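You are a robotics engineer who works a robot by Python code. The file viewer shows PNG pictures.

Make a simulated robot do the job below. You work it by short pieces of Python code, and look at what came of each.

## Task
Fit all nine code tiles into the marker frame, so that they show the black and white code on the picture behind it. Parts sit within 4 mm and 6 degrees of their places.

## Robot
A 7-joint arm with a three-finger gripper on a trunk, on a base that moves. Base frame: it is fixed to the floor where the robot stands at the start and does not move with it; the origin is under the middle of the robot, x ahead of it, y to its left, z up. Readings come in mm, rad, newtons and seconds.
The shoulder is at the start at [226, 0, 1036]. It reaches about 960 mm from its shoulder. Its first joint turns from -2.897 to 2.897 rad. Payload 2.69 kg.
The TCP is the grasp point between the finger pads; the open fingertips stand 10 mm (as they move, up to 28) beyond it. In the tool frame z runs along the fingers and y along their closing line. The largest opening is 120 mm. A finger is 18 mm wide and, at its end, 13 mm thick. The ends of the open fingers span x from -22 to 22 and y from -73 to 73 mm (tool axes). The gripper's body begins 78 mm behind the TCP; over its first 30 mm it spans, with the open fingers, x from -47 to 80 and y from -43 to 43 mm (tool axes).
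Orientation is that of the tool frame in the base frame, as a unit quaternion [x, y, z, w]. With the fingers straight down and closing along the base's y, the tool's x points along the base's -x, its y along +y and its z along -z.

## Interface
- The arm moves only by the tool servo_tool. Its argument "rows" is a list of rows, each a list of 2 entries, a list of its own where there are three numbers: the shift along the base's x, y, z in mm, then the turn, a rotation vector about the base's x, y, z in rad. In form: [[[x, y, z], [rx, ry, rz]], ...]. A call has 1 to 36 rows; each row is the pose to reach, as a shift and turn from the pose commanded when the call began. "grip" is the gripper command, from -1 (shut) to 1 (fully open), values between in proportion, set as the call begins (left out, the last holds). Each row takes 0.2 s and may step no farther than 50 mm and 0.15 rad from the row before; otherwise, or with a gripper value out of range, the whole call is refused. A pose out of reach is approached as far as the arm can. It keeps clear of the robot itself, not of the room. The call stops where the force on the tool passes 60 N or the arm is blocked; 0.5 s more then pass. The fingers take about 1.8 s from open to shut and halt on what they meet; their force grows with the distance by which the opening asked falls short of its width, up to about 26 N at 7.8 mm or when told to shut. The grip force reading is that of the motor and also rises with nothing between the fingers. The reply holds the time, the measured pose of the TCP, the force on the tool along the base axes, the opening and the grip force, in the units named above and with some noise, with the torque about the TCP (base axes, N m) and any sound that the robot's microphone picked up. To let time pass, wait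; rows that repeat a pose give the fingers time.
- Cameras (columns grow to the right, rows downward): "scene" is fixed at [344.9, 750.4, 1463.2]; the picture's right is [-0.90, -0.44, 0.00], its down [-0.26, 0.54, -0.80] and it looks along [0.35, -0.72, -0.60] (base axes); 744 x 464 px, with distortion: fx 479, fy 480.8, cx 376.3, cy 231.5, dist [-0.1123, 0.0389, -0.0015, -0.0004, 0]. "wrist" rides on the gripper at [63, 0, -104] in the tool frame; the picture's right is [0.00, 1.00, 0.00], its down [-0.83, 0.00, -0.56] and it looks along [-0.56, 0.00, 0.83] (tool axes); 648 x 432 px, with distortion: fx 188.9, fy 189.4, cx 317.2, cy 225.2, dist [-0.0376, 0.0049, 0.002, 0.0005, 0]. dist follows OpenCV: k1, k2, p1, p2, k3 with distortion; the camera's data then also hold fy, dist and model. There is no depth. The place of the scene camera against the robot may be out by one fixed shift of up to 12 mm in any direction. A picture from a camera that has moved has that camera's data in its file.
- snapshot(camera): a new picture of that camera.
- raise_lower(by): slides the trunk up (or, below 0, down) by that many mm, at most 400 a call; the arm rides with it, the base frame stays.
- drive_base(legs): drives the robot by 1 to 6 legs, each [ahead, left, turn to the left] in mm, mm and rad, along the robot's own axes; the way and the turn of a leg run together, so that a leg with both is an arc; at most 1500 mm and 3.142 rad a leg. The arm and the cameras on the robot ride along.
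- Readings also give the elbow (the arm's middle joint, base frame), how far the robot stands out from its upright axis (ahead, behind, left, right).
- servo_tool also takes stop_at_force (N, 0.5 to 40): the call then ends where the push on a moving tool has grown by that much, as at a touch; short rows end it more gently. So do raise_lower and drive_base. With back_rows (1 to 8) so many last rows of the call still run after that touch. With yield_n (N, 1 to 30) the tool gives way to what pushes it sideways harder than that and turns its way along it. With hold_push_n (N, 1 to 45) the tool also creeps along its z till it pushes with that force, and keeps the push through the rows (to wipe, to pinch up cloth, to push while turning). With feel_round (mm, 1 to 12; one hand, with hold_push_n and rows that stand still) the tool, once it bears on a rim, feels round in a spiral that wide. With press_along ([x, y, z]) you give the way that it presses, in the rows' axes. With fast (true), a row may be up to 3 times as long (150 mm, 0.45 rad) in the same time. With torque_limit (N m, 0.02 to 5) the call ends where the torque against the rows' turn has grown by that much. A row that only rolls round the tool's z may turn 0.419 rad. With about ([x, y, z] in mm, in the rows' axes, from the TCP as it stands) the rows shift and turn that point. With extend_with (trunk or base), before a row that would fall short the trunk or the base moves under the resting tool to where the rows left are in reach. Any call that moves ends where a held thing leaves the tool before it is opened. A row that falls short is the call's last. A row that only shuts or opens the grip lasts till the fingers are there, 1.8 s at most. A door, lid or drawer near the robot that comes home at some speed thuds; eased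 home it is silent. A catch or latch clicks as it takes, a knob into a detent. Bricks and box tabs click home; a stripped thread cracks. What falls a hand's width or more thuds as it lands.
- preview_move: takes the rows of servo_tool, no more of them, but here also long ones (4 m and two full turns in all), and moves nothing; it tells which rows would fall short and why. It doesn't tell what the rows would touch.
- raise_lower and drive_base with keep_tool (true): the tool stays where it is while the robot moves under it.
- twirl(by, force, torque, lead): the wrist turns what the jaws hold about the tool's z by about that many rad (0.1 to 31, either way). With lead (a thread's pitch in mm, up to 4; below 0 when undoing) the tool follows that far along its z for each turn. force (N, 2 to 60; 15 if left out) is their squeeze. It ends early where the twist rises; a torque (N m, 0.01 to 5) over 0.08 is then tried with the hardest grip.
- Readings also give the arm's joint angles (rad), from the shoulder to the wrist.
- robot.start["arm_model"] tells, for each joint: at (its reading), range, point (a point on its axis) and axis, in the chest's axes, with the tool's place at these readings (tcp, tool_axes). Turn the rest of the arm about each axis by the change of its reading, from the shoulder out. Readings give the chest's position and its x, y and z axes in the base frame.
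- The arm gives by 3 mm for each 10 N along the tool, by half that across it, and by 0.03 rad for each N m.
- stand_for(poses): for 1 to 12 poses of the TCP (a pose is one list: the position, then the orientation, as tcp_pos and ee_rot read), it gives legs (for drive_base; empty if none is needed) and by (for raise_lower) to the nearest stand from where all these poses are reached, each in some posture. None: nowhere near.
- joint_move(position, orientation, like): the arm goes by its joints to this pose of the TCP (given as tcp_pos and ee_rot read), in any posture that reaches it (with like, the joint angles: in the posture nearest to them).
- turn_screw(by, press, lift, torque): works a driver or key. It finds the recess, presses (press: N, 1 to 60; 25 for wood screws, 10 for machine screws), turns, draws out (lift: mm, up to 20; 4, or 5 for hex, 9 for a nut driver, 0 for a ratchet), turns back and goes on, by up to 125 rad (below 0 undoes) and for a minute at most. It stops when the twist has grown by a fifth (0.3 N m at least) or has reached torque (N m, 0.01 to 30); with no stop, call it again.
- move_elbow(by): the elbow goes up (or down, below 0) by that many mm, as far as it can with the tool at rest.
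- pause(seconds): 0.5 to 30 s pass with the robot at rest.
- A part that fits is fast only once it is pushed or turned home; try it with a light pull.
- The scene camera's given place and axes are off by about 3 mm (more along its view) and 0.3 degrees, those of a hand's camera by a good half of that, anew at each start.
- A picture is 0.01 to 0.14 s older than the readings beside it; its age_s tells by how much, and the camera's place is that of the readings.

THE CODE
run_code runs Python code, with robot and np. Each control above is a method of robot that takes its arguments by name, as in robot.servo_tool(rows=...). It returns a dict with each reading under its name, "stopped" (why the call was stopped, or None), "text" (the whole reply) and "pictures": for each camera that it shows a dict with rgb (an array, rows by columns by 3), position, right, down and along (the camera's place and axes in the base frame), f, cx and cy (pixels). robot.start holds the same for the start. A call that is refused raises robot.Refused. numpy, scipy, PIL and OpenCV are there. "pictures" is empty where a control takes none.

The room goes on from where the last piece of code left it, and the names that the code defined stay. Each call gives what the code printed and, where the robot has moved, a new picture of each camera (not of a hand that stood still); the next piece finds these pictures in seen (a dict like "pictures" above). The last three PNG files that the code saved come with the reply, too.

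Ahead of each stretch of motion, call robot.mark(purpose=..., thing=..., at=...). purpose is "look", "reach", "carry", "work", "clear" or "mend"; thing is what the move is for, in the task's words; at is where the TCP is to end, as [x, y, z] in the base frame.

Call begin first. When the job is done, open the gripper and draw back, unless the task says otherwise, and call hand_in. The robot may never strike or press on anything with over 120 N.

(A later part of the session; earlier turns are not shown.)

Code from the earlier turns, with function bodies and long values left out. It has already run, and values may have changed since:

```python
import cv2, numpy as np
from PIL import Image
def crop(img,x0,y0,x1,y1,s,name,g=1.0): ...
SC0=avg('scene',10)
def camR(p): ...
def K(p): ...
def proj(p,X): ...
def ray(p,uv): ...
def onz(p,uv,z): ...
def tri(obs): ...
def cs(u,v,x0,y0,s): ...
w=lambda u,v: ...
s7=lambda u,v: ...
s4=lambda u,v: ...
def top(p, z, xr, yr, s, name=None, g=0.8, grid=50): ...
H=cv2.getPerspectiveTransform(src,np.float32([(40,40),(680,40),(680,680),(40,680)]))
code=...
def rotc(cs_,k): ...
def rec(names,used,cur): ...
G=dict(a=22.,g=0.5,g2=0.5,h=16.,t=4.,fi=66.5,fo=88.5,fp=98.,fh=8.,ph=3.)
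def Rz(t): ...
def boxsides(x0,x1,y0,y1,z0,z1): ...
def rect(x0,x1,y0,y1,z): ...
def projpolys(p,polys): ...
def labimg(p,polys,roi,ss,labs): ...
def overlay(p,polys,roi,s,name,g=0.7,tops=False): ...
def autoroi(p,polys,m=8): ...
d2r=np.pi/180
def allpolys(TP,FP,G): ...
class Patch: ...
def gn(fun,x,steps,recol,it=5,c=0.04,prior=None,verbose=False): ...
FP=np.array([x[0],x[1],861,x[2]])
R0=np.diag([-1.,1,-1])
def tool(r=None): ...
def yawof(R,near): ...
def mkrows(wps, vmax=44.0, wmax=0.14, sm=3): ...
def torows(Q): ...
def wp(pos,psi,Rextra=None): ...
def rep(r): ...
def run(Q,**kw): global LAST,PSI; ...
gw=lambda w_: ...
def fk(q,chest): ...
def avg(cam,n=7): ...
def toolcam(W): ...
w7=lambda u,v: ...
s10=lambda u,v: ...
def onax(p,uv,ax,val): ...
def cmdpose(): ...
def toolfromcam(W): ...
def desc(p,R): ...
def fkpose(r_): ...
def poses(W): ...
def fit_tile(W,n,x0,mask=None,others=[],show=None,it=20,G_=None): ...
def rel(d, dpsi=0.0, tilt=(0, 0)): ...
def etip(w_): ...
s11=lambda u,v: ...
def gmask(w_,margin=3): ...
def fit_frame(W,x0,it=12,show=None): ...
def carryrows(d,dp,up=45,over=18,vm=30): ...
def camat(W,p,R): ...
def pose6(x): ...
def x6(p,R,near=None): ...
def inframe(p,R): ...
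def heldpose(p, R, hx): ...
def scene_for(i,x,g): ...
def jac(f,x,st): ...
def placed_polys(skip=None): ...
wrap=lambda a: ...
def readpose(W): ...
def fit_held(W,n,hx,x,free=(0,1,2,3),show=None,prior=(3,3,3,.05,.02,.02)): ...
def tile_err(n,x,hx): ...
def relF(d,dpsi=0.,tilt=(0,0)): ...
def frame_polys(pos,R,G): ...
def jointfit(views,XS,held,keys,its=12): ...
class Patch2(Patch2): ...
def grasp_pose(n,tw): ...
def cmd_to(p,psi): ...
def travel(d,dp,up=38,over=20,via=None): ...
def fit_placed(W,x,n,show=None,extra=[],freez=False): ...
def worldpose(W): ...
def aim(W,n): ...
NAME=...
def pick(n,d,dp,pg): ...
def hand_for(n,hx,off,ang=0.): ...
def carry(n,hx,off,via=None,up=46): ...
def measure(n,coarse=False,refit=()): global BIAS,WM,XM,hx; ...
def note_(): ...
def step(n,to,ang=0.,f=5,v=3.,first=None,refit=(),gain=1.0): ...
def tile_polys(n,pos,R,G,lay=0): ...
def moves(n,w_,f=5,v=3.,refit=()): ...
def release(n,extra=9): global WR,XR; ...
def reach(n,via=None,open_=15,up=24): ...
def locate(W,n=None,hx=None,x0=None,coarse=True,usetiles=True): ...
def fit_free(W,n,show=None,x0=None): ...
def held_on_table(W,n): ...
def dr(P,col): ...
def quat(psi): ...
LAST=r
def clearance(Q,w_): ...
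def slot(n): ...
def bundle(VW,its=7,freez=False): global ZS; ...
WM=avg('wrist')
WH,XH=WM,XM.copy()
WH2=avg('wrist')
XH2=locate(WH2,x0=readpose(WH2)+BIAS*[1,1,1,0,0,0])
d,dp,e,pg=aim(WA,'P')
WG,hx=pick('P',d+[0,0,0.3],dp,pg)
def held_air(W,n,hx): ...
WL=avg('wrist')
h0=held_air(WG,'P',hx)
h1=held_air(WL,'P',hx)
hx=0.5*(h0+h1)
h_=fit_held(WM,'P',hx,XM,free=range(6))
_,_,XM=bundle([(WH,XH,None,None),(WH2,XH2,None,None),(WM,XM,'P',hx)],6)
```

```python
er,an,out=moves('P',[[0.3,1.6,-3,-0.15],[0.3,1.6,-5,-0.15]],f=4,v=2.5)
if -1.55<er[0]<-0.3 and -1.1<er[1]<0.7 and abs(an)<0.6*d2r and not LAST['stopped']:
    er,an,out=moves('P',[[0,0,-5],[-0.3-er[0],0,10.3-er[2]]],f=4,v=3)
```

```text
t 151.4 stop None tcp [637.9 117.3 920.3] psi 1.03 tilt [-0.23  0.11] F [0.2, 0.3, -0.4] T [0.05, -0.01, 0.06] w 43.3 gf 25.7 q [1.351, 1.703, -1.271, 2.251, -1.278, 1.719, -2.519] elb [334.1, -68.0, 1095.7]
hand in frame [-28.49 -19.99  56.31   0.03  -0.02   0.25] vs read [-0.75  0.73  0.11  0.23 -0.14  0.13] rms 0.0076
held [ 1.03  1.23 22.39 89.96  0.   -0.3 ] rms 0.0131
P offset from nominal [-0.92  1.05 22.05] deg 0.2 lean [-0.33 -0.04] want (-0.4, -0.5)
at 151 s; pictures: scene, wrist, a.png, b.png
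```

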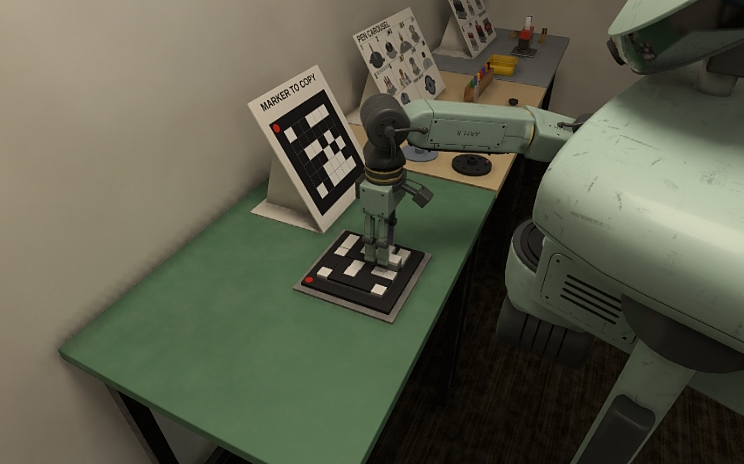

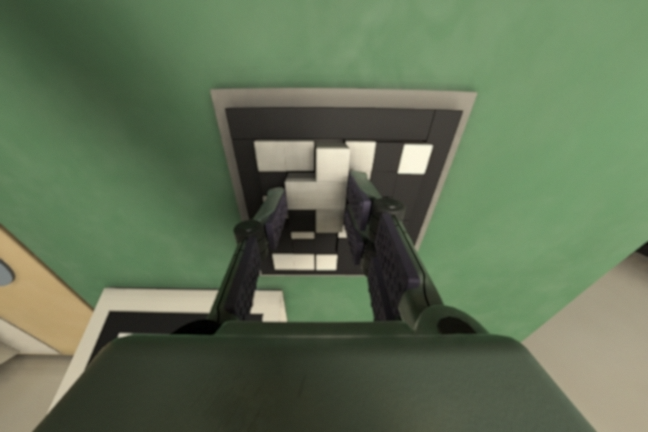

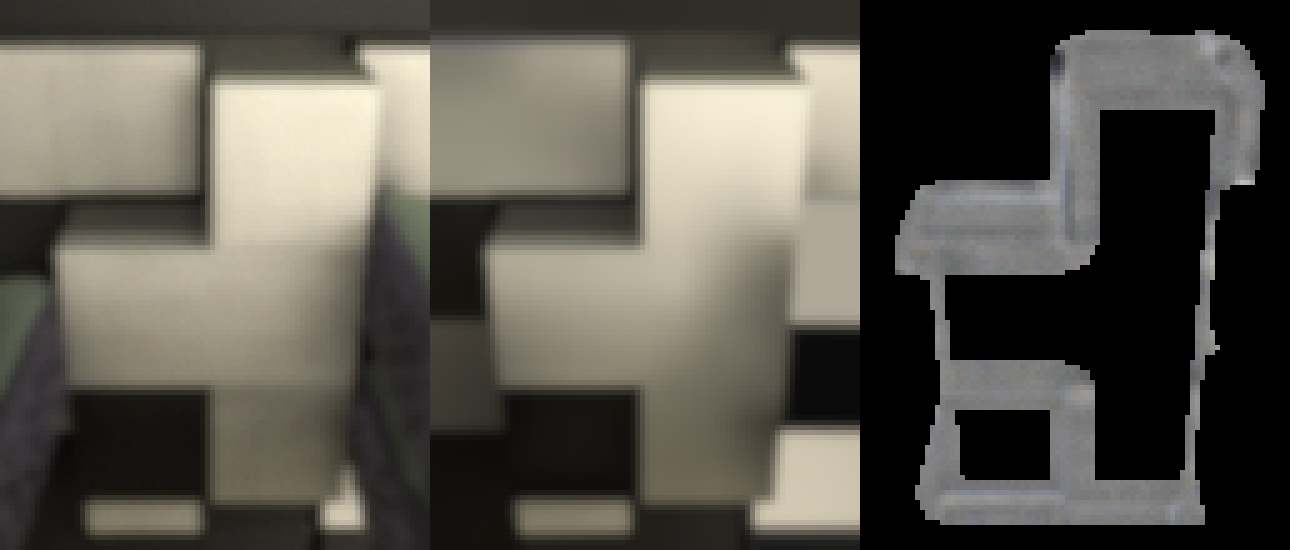

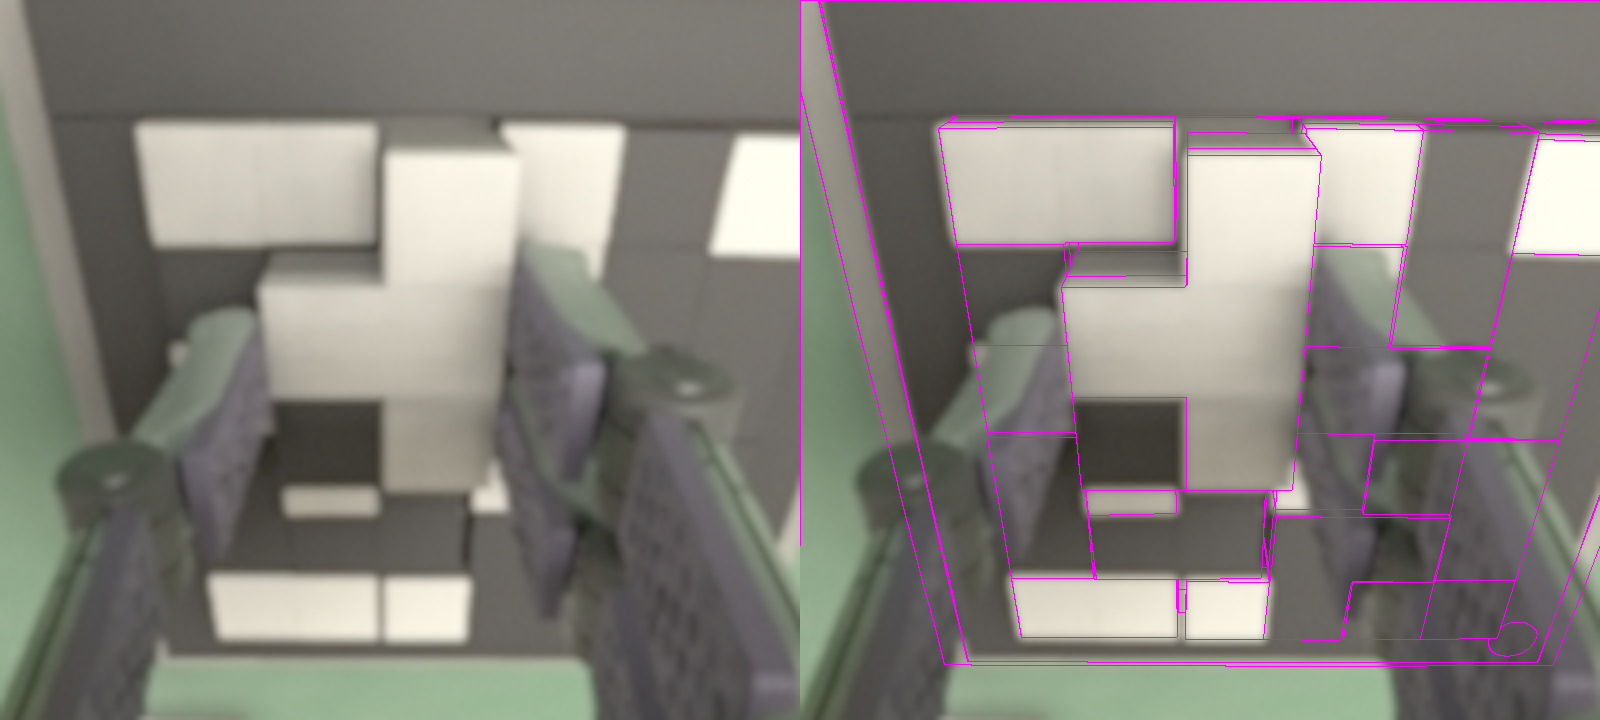

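```python
z0=XM[2]
r=run(np.array([relF(x) for x in ([0,-0.5,-0.5],[0,-0.6,-1.3],[0,-0.6,-2.6],[0,-0.6,-4.5],[0.2,-0.6,-7],[0.5,-0.6,-9.8],[0.6,-0.6,-11.6])]),stop_at_force=4)
er,an,out=measure('P'); note_()
```

```text
t 153.2 stop None tcp [638.3 115.5 908.6] psi 1.03 tilt [-0.12  0.11] F [0.1, 0.1, -0.3] T [-0.03, -0.01, 0.0] w 43.3 gf 25.2 q [1.351, 1.688, -1.299, 2.258, -1.306, 1.707, -2.519] elb [335.3, -69.4, 1084.7]
hand in frame [-27.34 -20.98  44.29   0.13   0.04   0.25] vs read [-0.45  1.78 -0.36  0.27 -0.04  0.18] rms 0.0083
held [ 1.1   1.22 22.25 89.84  0.   -0.3 ] rms 0.0117
P offset from nominal [ 0.14  0.09 10.18] deg 0.09 lean [-0.27 -0.14] want (-0.4, -0.5)
at 153 s; pictures: scene, wrist, a.png, b.png
```

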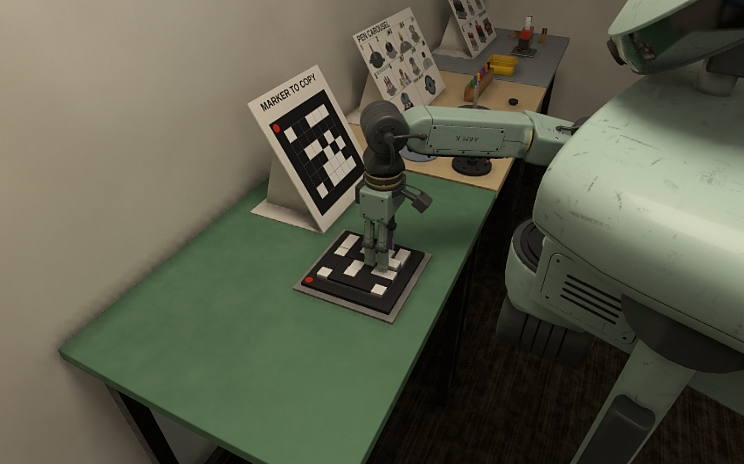

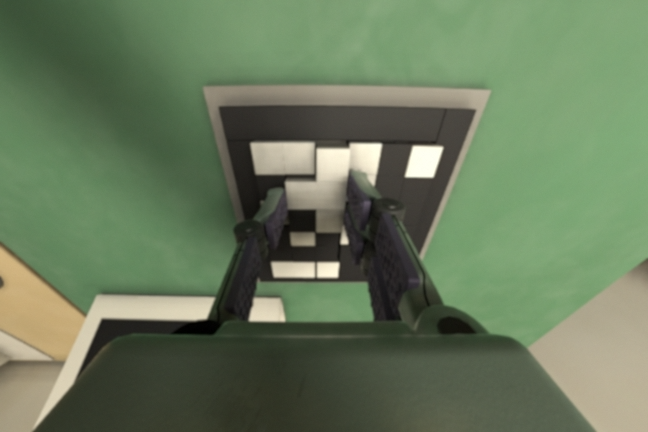

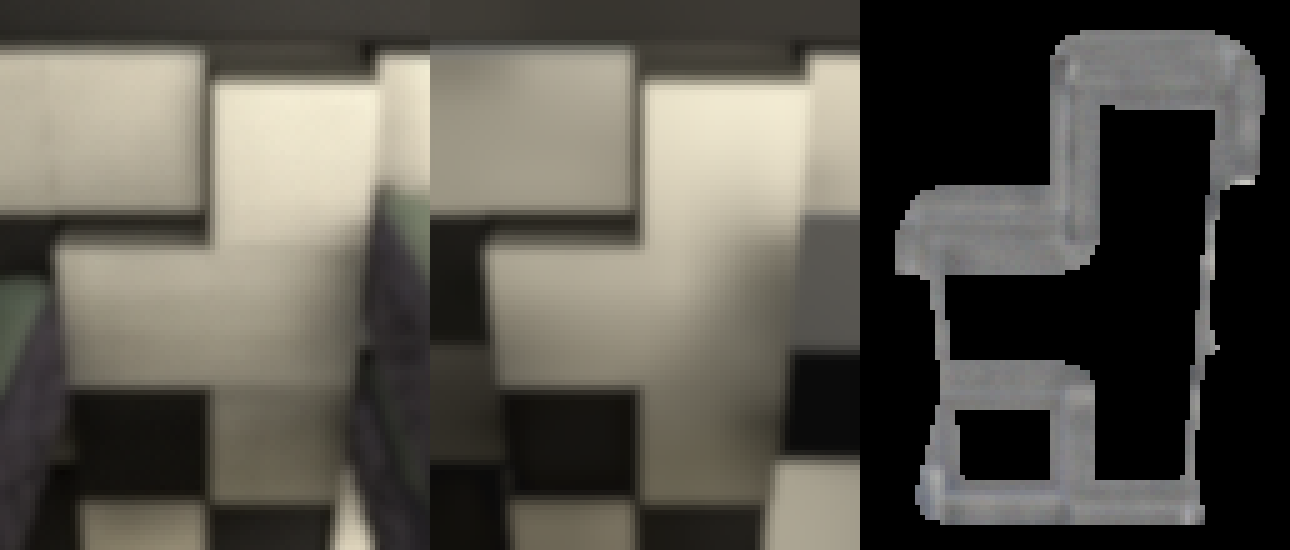

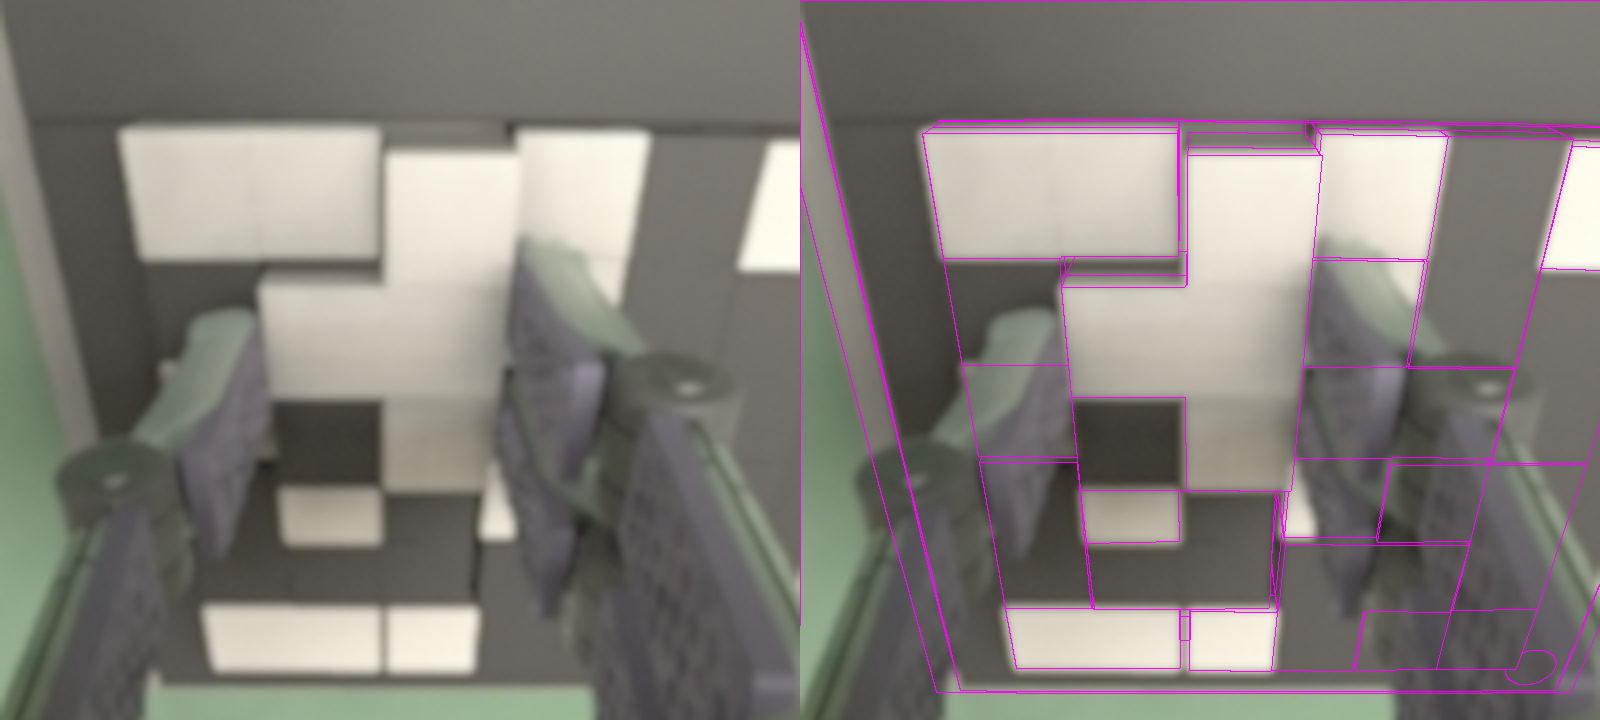

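```python
er,an,out=moves('P',[[0,0,-4.6]],f=3,v=1.6)
if er[2]<7:
    print(release('P',extra=7))
    XF,=bundle([(WR,XR,None,None)],8,False); fit_placed(WR,XF,'P',freez=True,show='a.png')
    crop(WR['rgb'],180,60,520,320,4,'b.png',0.55)
```

```text
t 154.4 stop None tcp [640.2 114.5 905.2] psi 1.03 tilt [-0.12  0.11] F [0.3, 0.9, -0.4] T [0.01, -0.03, -0.05] w 43.3 gf 25.6 q [1.353, 1.682, -1.307, 2.262, -1.316, 1.702, -2.519] elb [334.9, -69.1, 1086.4]
hand in frame [-27.09 -21.21  40.     0.09   0.12   0.25] vs read [-2.    1.98 -0.42  0.22  0.03  0.14] rms 0.0085
held [ 1.1   1.24 22.25 89.88  0.   -0.3 ] rms 0.0117
P offset from nominal [ 0.36 -0.14  5.89] deg 0.13 lean [-0.18 -0.09] want (-0.4, -0.5)
P offset from nominal [ 0.36 -0.14  5.89] deg 0.13 lean [-0.18 -0.09] want (-0.4, -0.5)
t 156.4 stop None tcp [638.3 116.  923.9] psi 1.15 tilt [-0.11 -0.  ] F [0.5, -0.2, -0.2] T [-0.03, 0.0, -0.05] w 50.0 gf 0.0 q [1.351, 1.703, -1.264, 2.248, -1.272, 1.723, -2.519] elb [332.3, -68.1, 1095.6]
hand in frame [-28.45 -20.02  58.79   0.28  -0.09   0.27] vs read [-1.33  1.65 -0.41  0.38 -0.1   0.07] rms 0.0117
placed P [0.52 0.16 0.  ] 0.16 rms 0.0146
placed P [0.53 0.16 0.09] 0.09 rms 0.0137
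True
rms [0.007] top z 11.87
  S [0.61 0.69] -0.69;  U [-0.03  0.73] 0.42;  V [-1.25  0.53] -0.22;  T [-1.21  0.62] -0.08;  O [ 0.66 -1.49] -0.18;  J [ 0.29 -1.31] -0.35;  L [-1.54 -1.27] -0.27;  I [0.01 0.27] 0.09;  P [0.69 0.15] 0.0;
placed P [0.66 0.14 0.17] -0.02 rms 0.0096
at 156 s; pictures: scene, wrist, a.png, b.png
```

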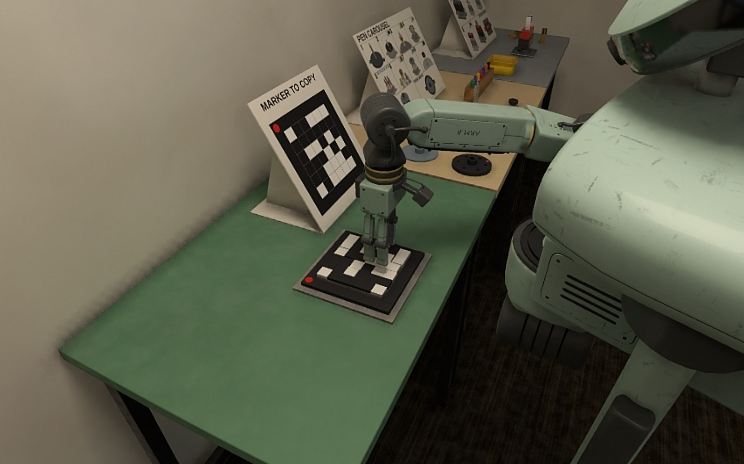

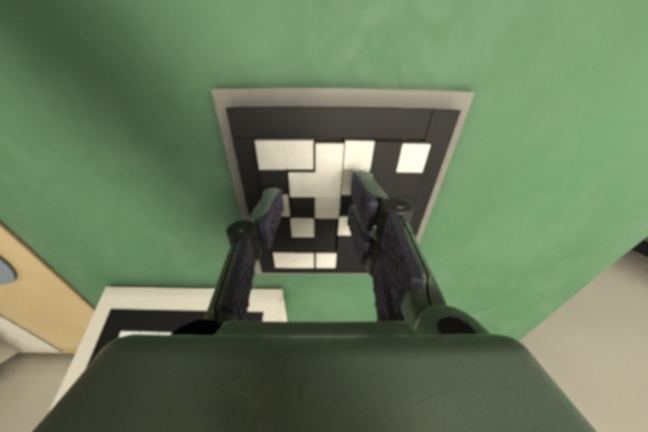

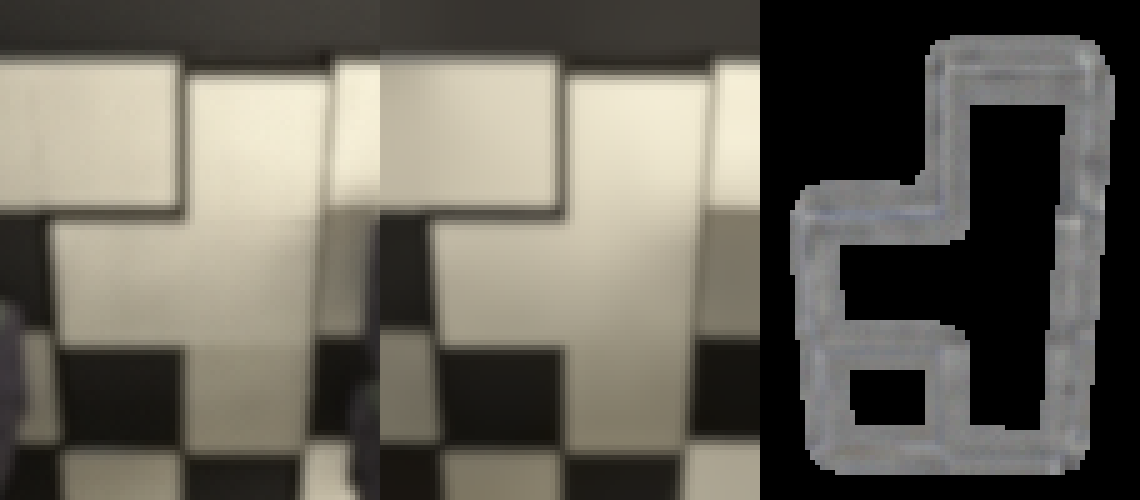

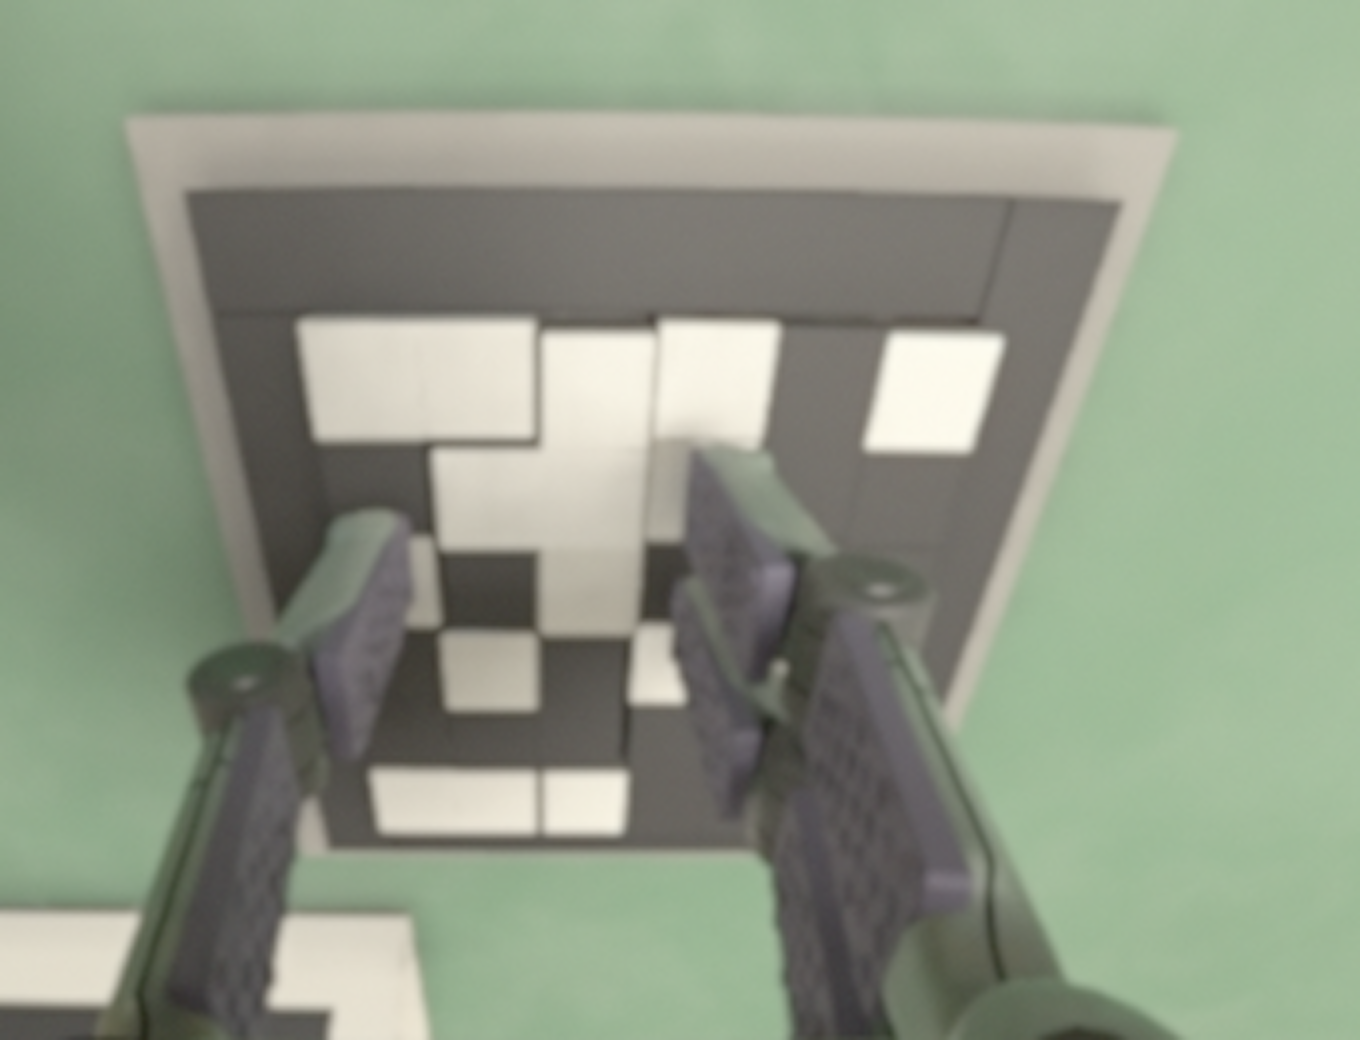

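```python
Q=mkrows([rel([0,0,35]),rel([-45,-60,140])],vmax=[16,30]); t=robot.preview_move(rows=torows(Q))['text']; print(t); assert 'every row' in t
robot.mark(purpose='clear',thing='marker frame',at=[593,56,1064]); r=run(Q,grip=1)
SCe=avg('scene'); WE=avg('wrist')
a=top(SCe,873,(560,780),(26,246),3,None,0.7,0); b=np.clip(cv2.resize(cv2.warpPerspective(SC0['rgb'],H,(720,720),flags=cv2.INTER_CUBIC),(660,660)),0,255).astype(np.uint8)
Image.fromarray(np.hstack([a[:660,:660],b])).save('a.png')
got=np.array([[cv2.getRectSubPix(SCe['rgb'],(1,1),tuple(proj(SCe,FP[:3]+Rz(FP[3])@np.array([(2.5-r_)*22,(2.5-c_)*22,12])))).mean()>90 for c_ in range(6)] for r_ in range(6)]).astype(int)
print(got,(got==code).all())
_=overlay(SCe,[(L,lab,q@Rz(FP[3]).T+FP[:3],Rz(FP[3])@nn) for L,lab,q,nn in frame_polys(np.zeros(3),np.eye(3),G)+placed_polys()],(285,215,440,330),8,'b.png',0.55)
dd=np.abs(SCe['rgb']/SCe['rgb'][300:460,0:170].mean()*SC0['rgb'][300:460,0:170].mean()-SC0['rgb']); crop(np.clip(dd*4,0,255),150,0,600,440,2,'c.png')
```

```text
every row is in reach
t 158.7 stop None tcp [ 594.5   55.7 1061.8] psi 1.26 tilt [-0.11 -0.12] F [0.0, -0.5, -0.5] T [-0.01, 0.0, 0.05] w 119.6 gf 0.0 q [1.511, 1.861, -0.995, 2.035, -1.026, 1.913, -2.754] elb [276.4, -50.2, 1160.8]
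[[1 0 0 1 1 1]
 [0 0 0 0 0 0]
 [0 1 1 0 1 0]
 [0 0 0 1 0 1]
 [0 0 1 1 1 0]
 [1 0 1 1 1 1]] True
at 159 s; pictures: scene, wrist, a.png, b.png, c.png
```

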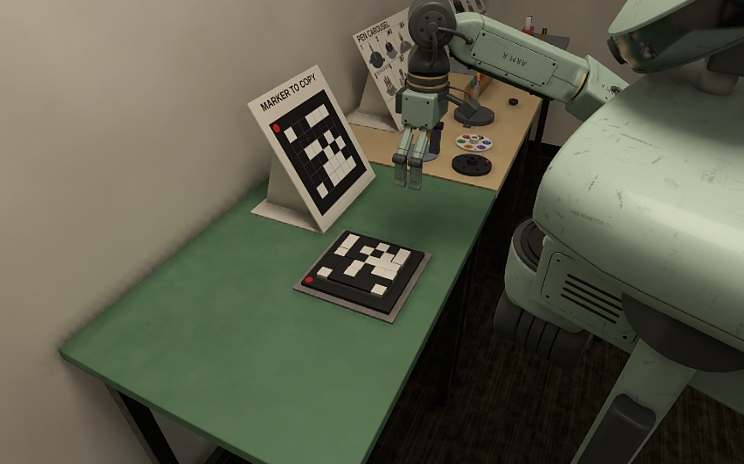

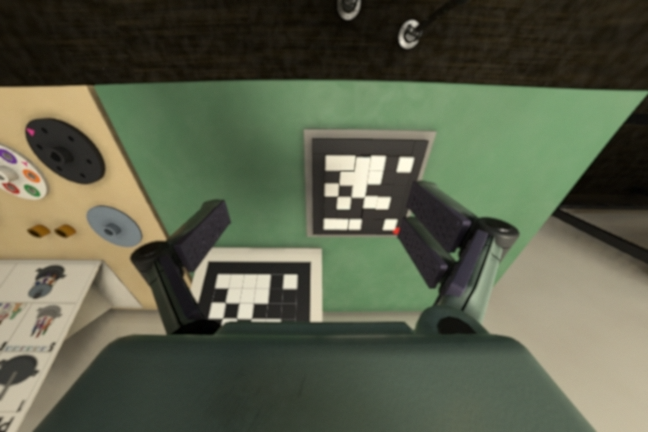

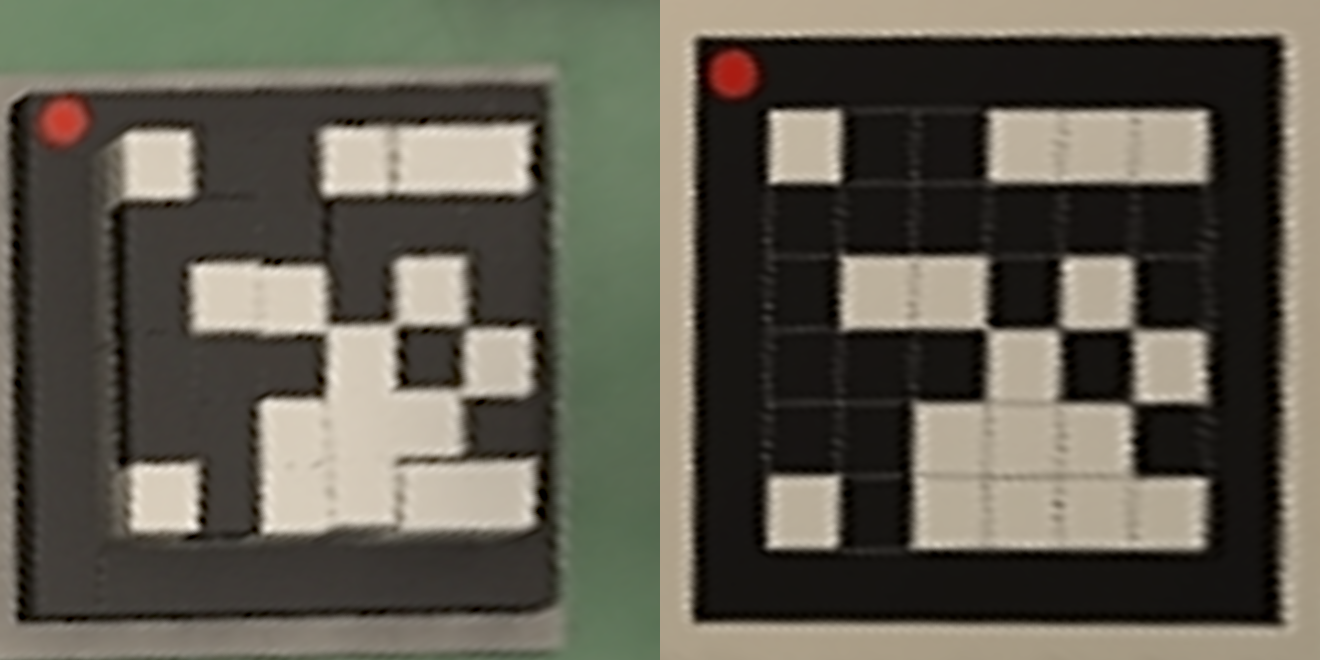

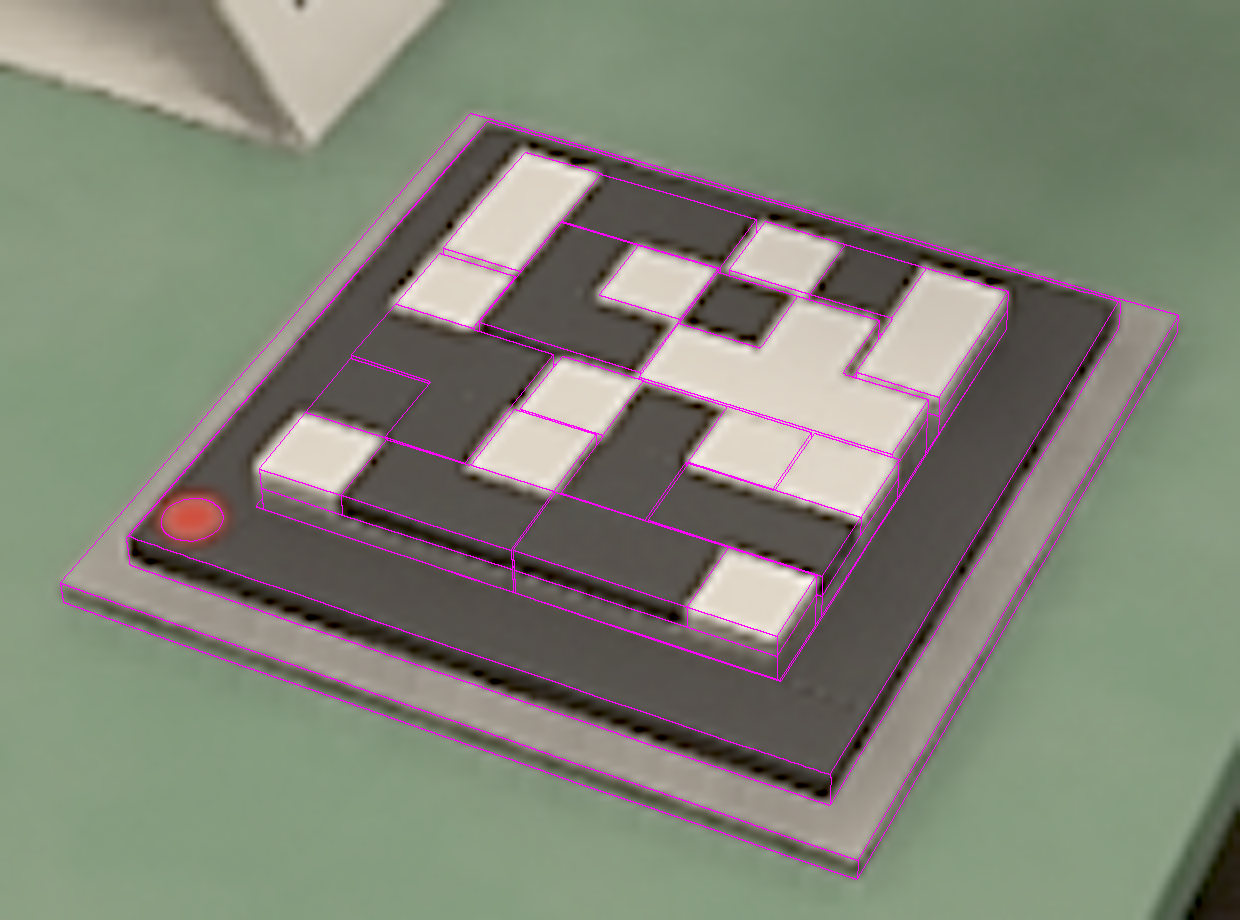

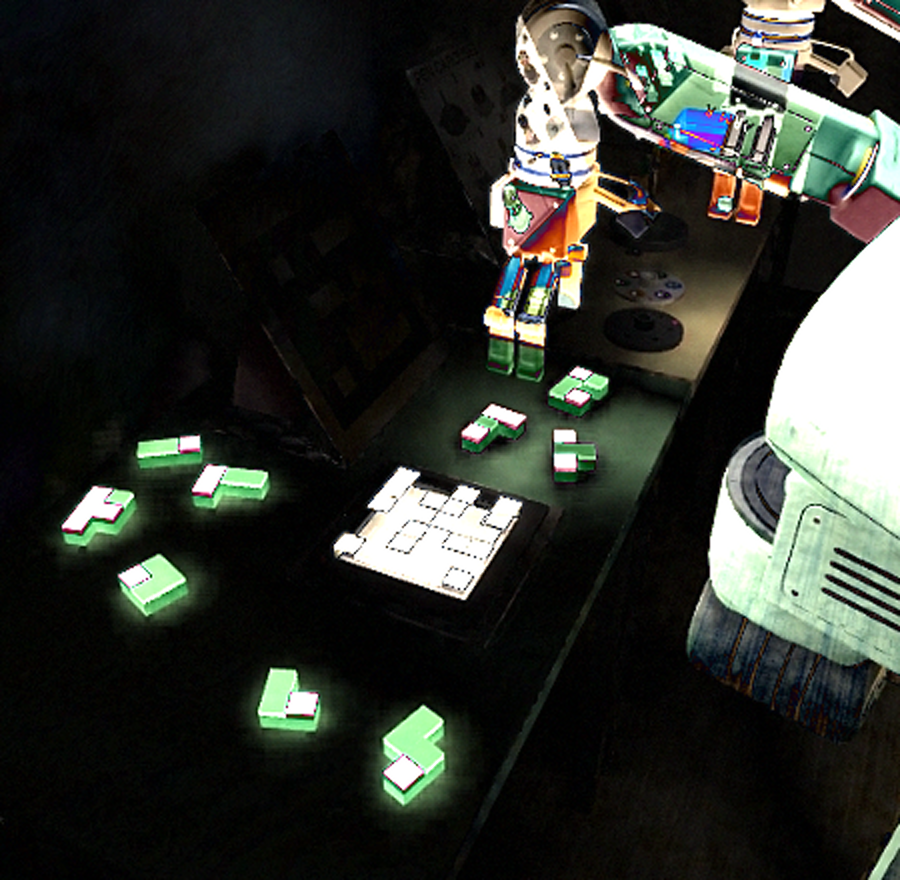

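Request:
hand_in()

```text
Handed in.
```

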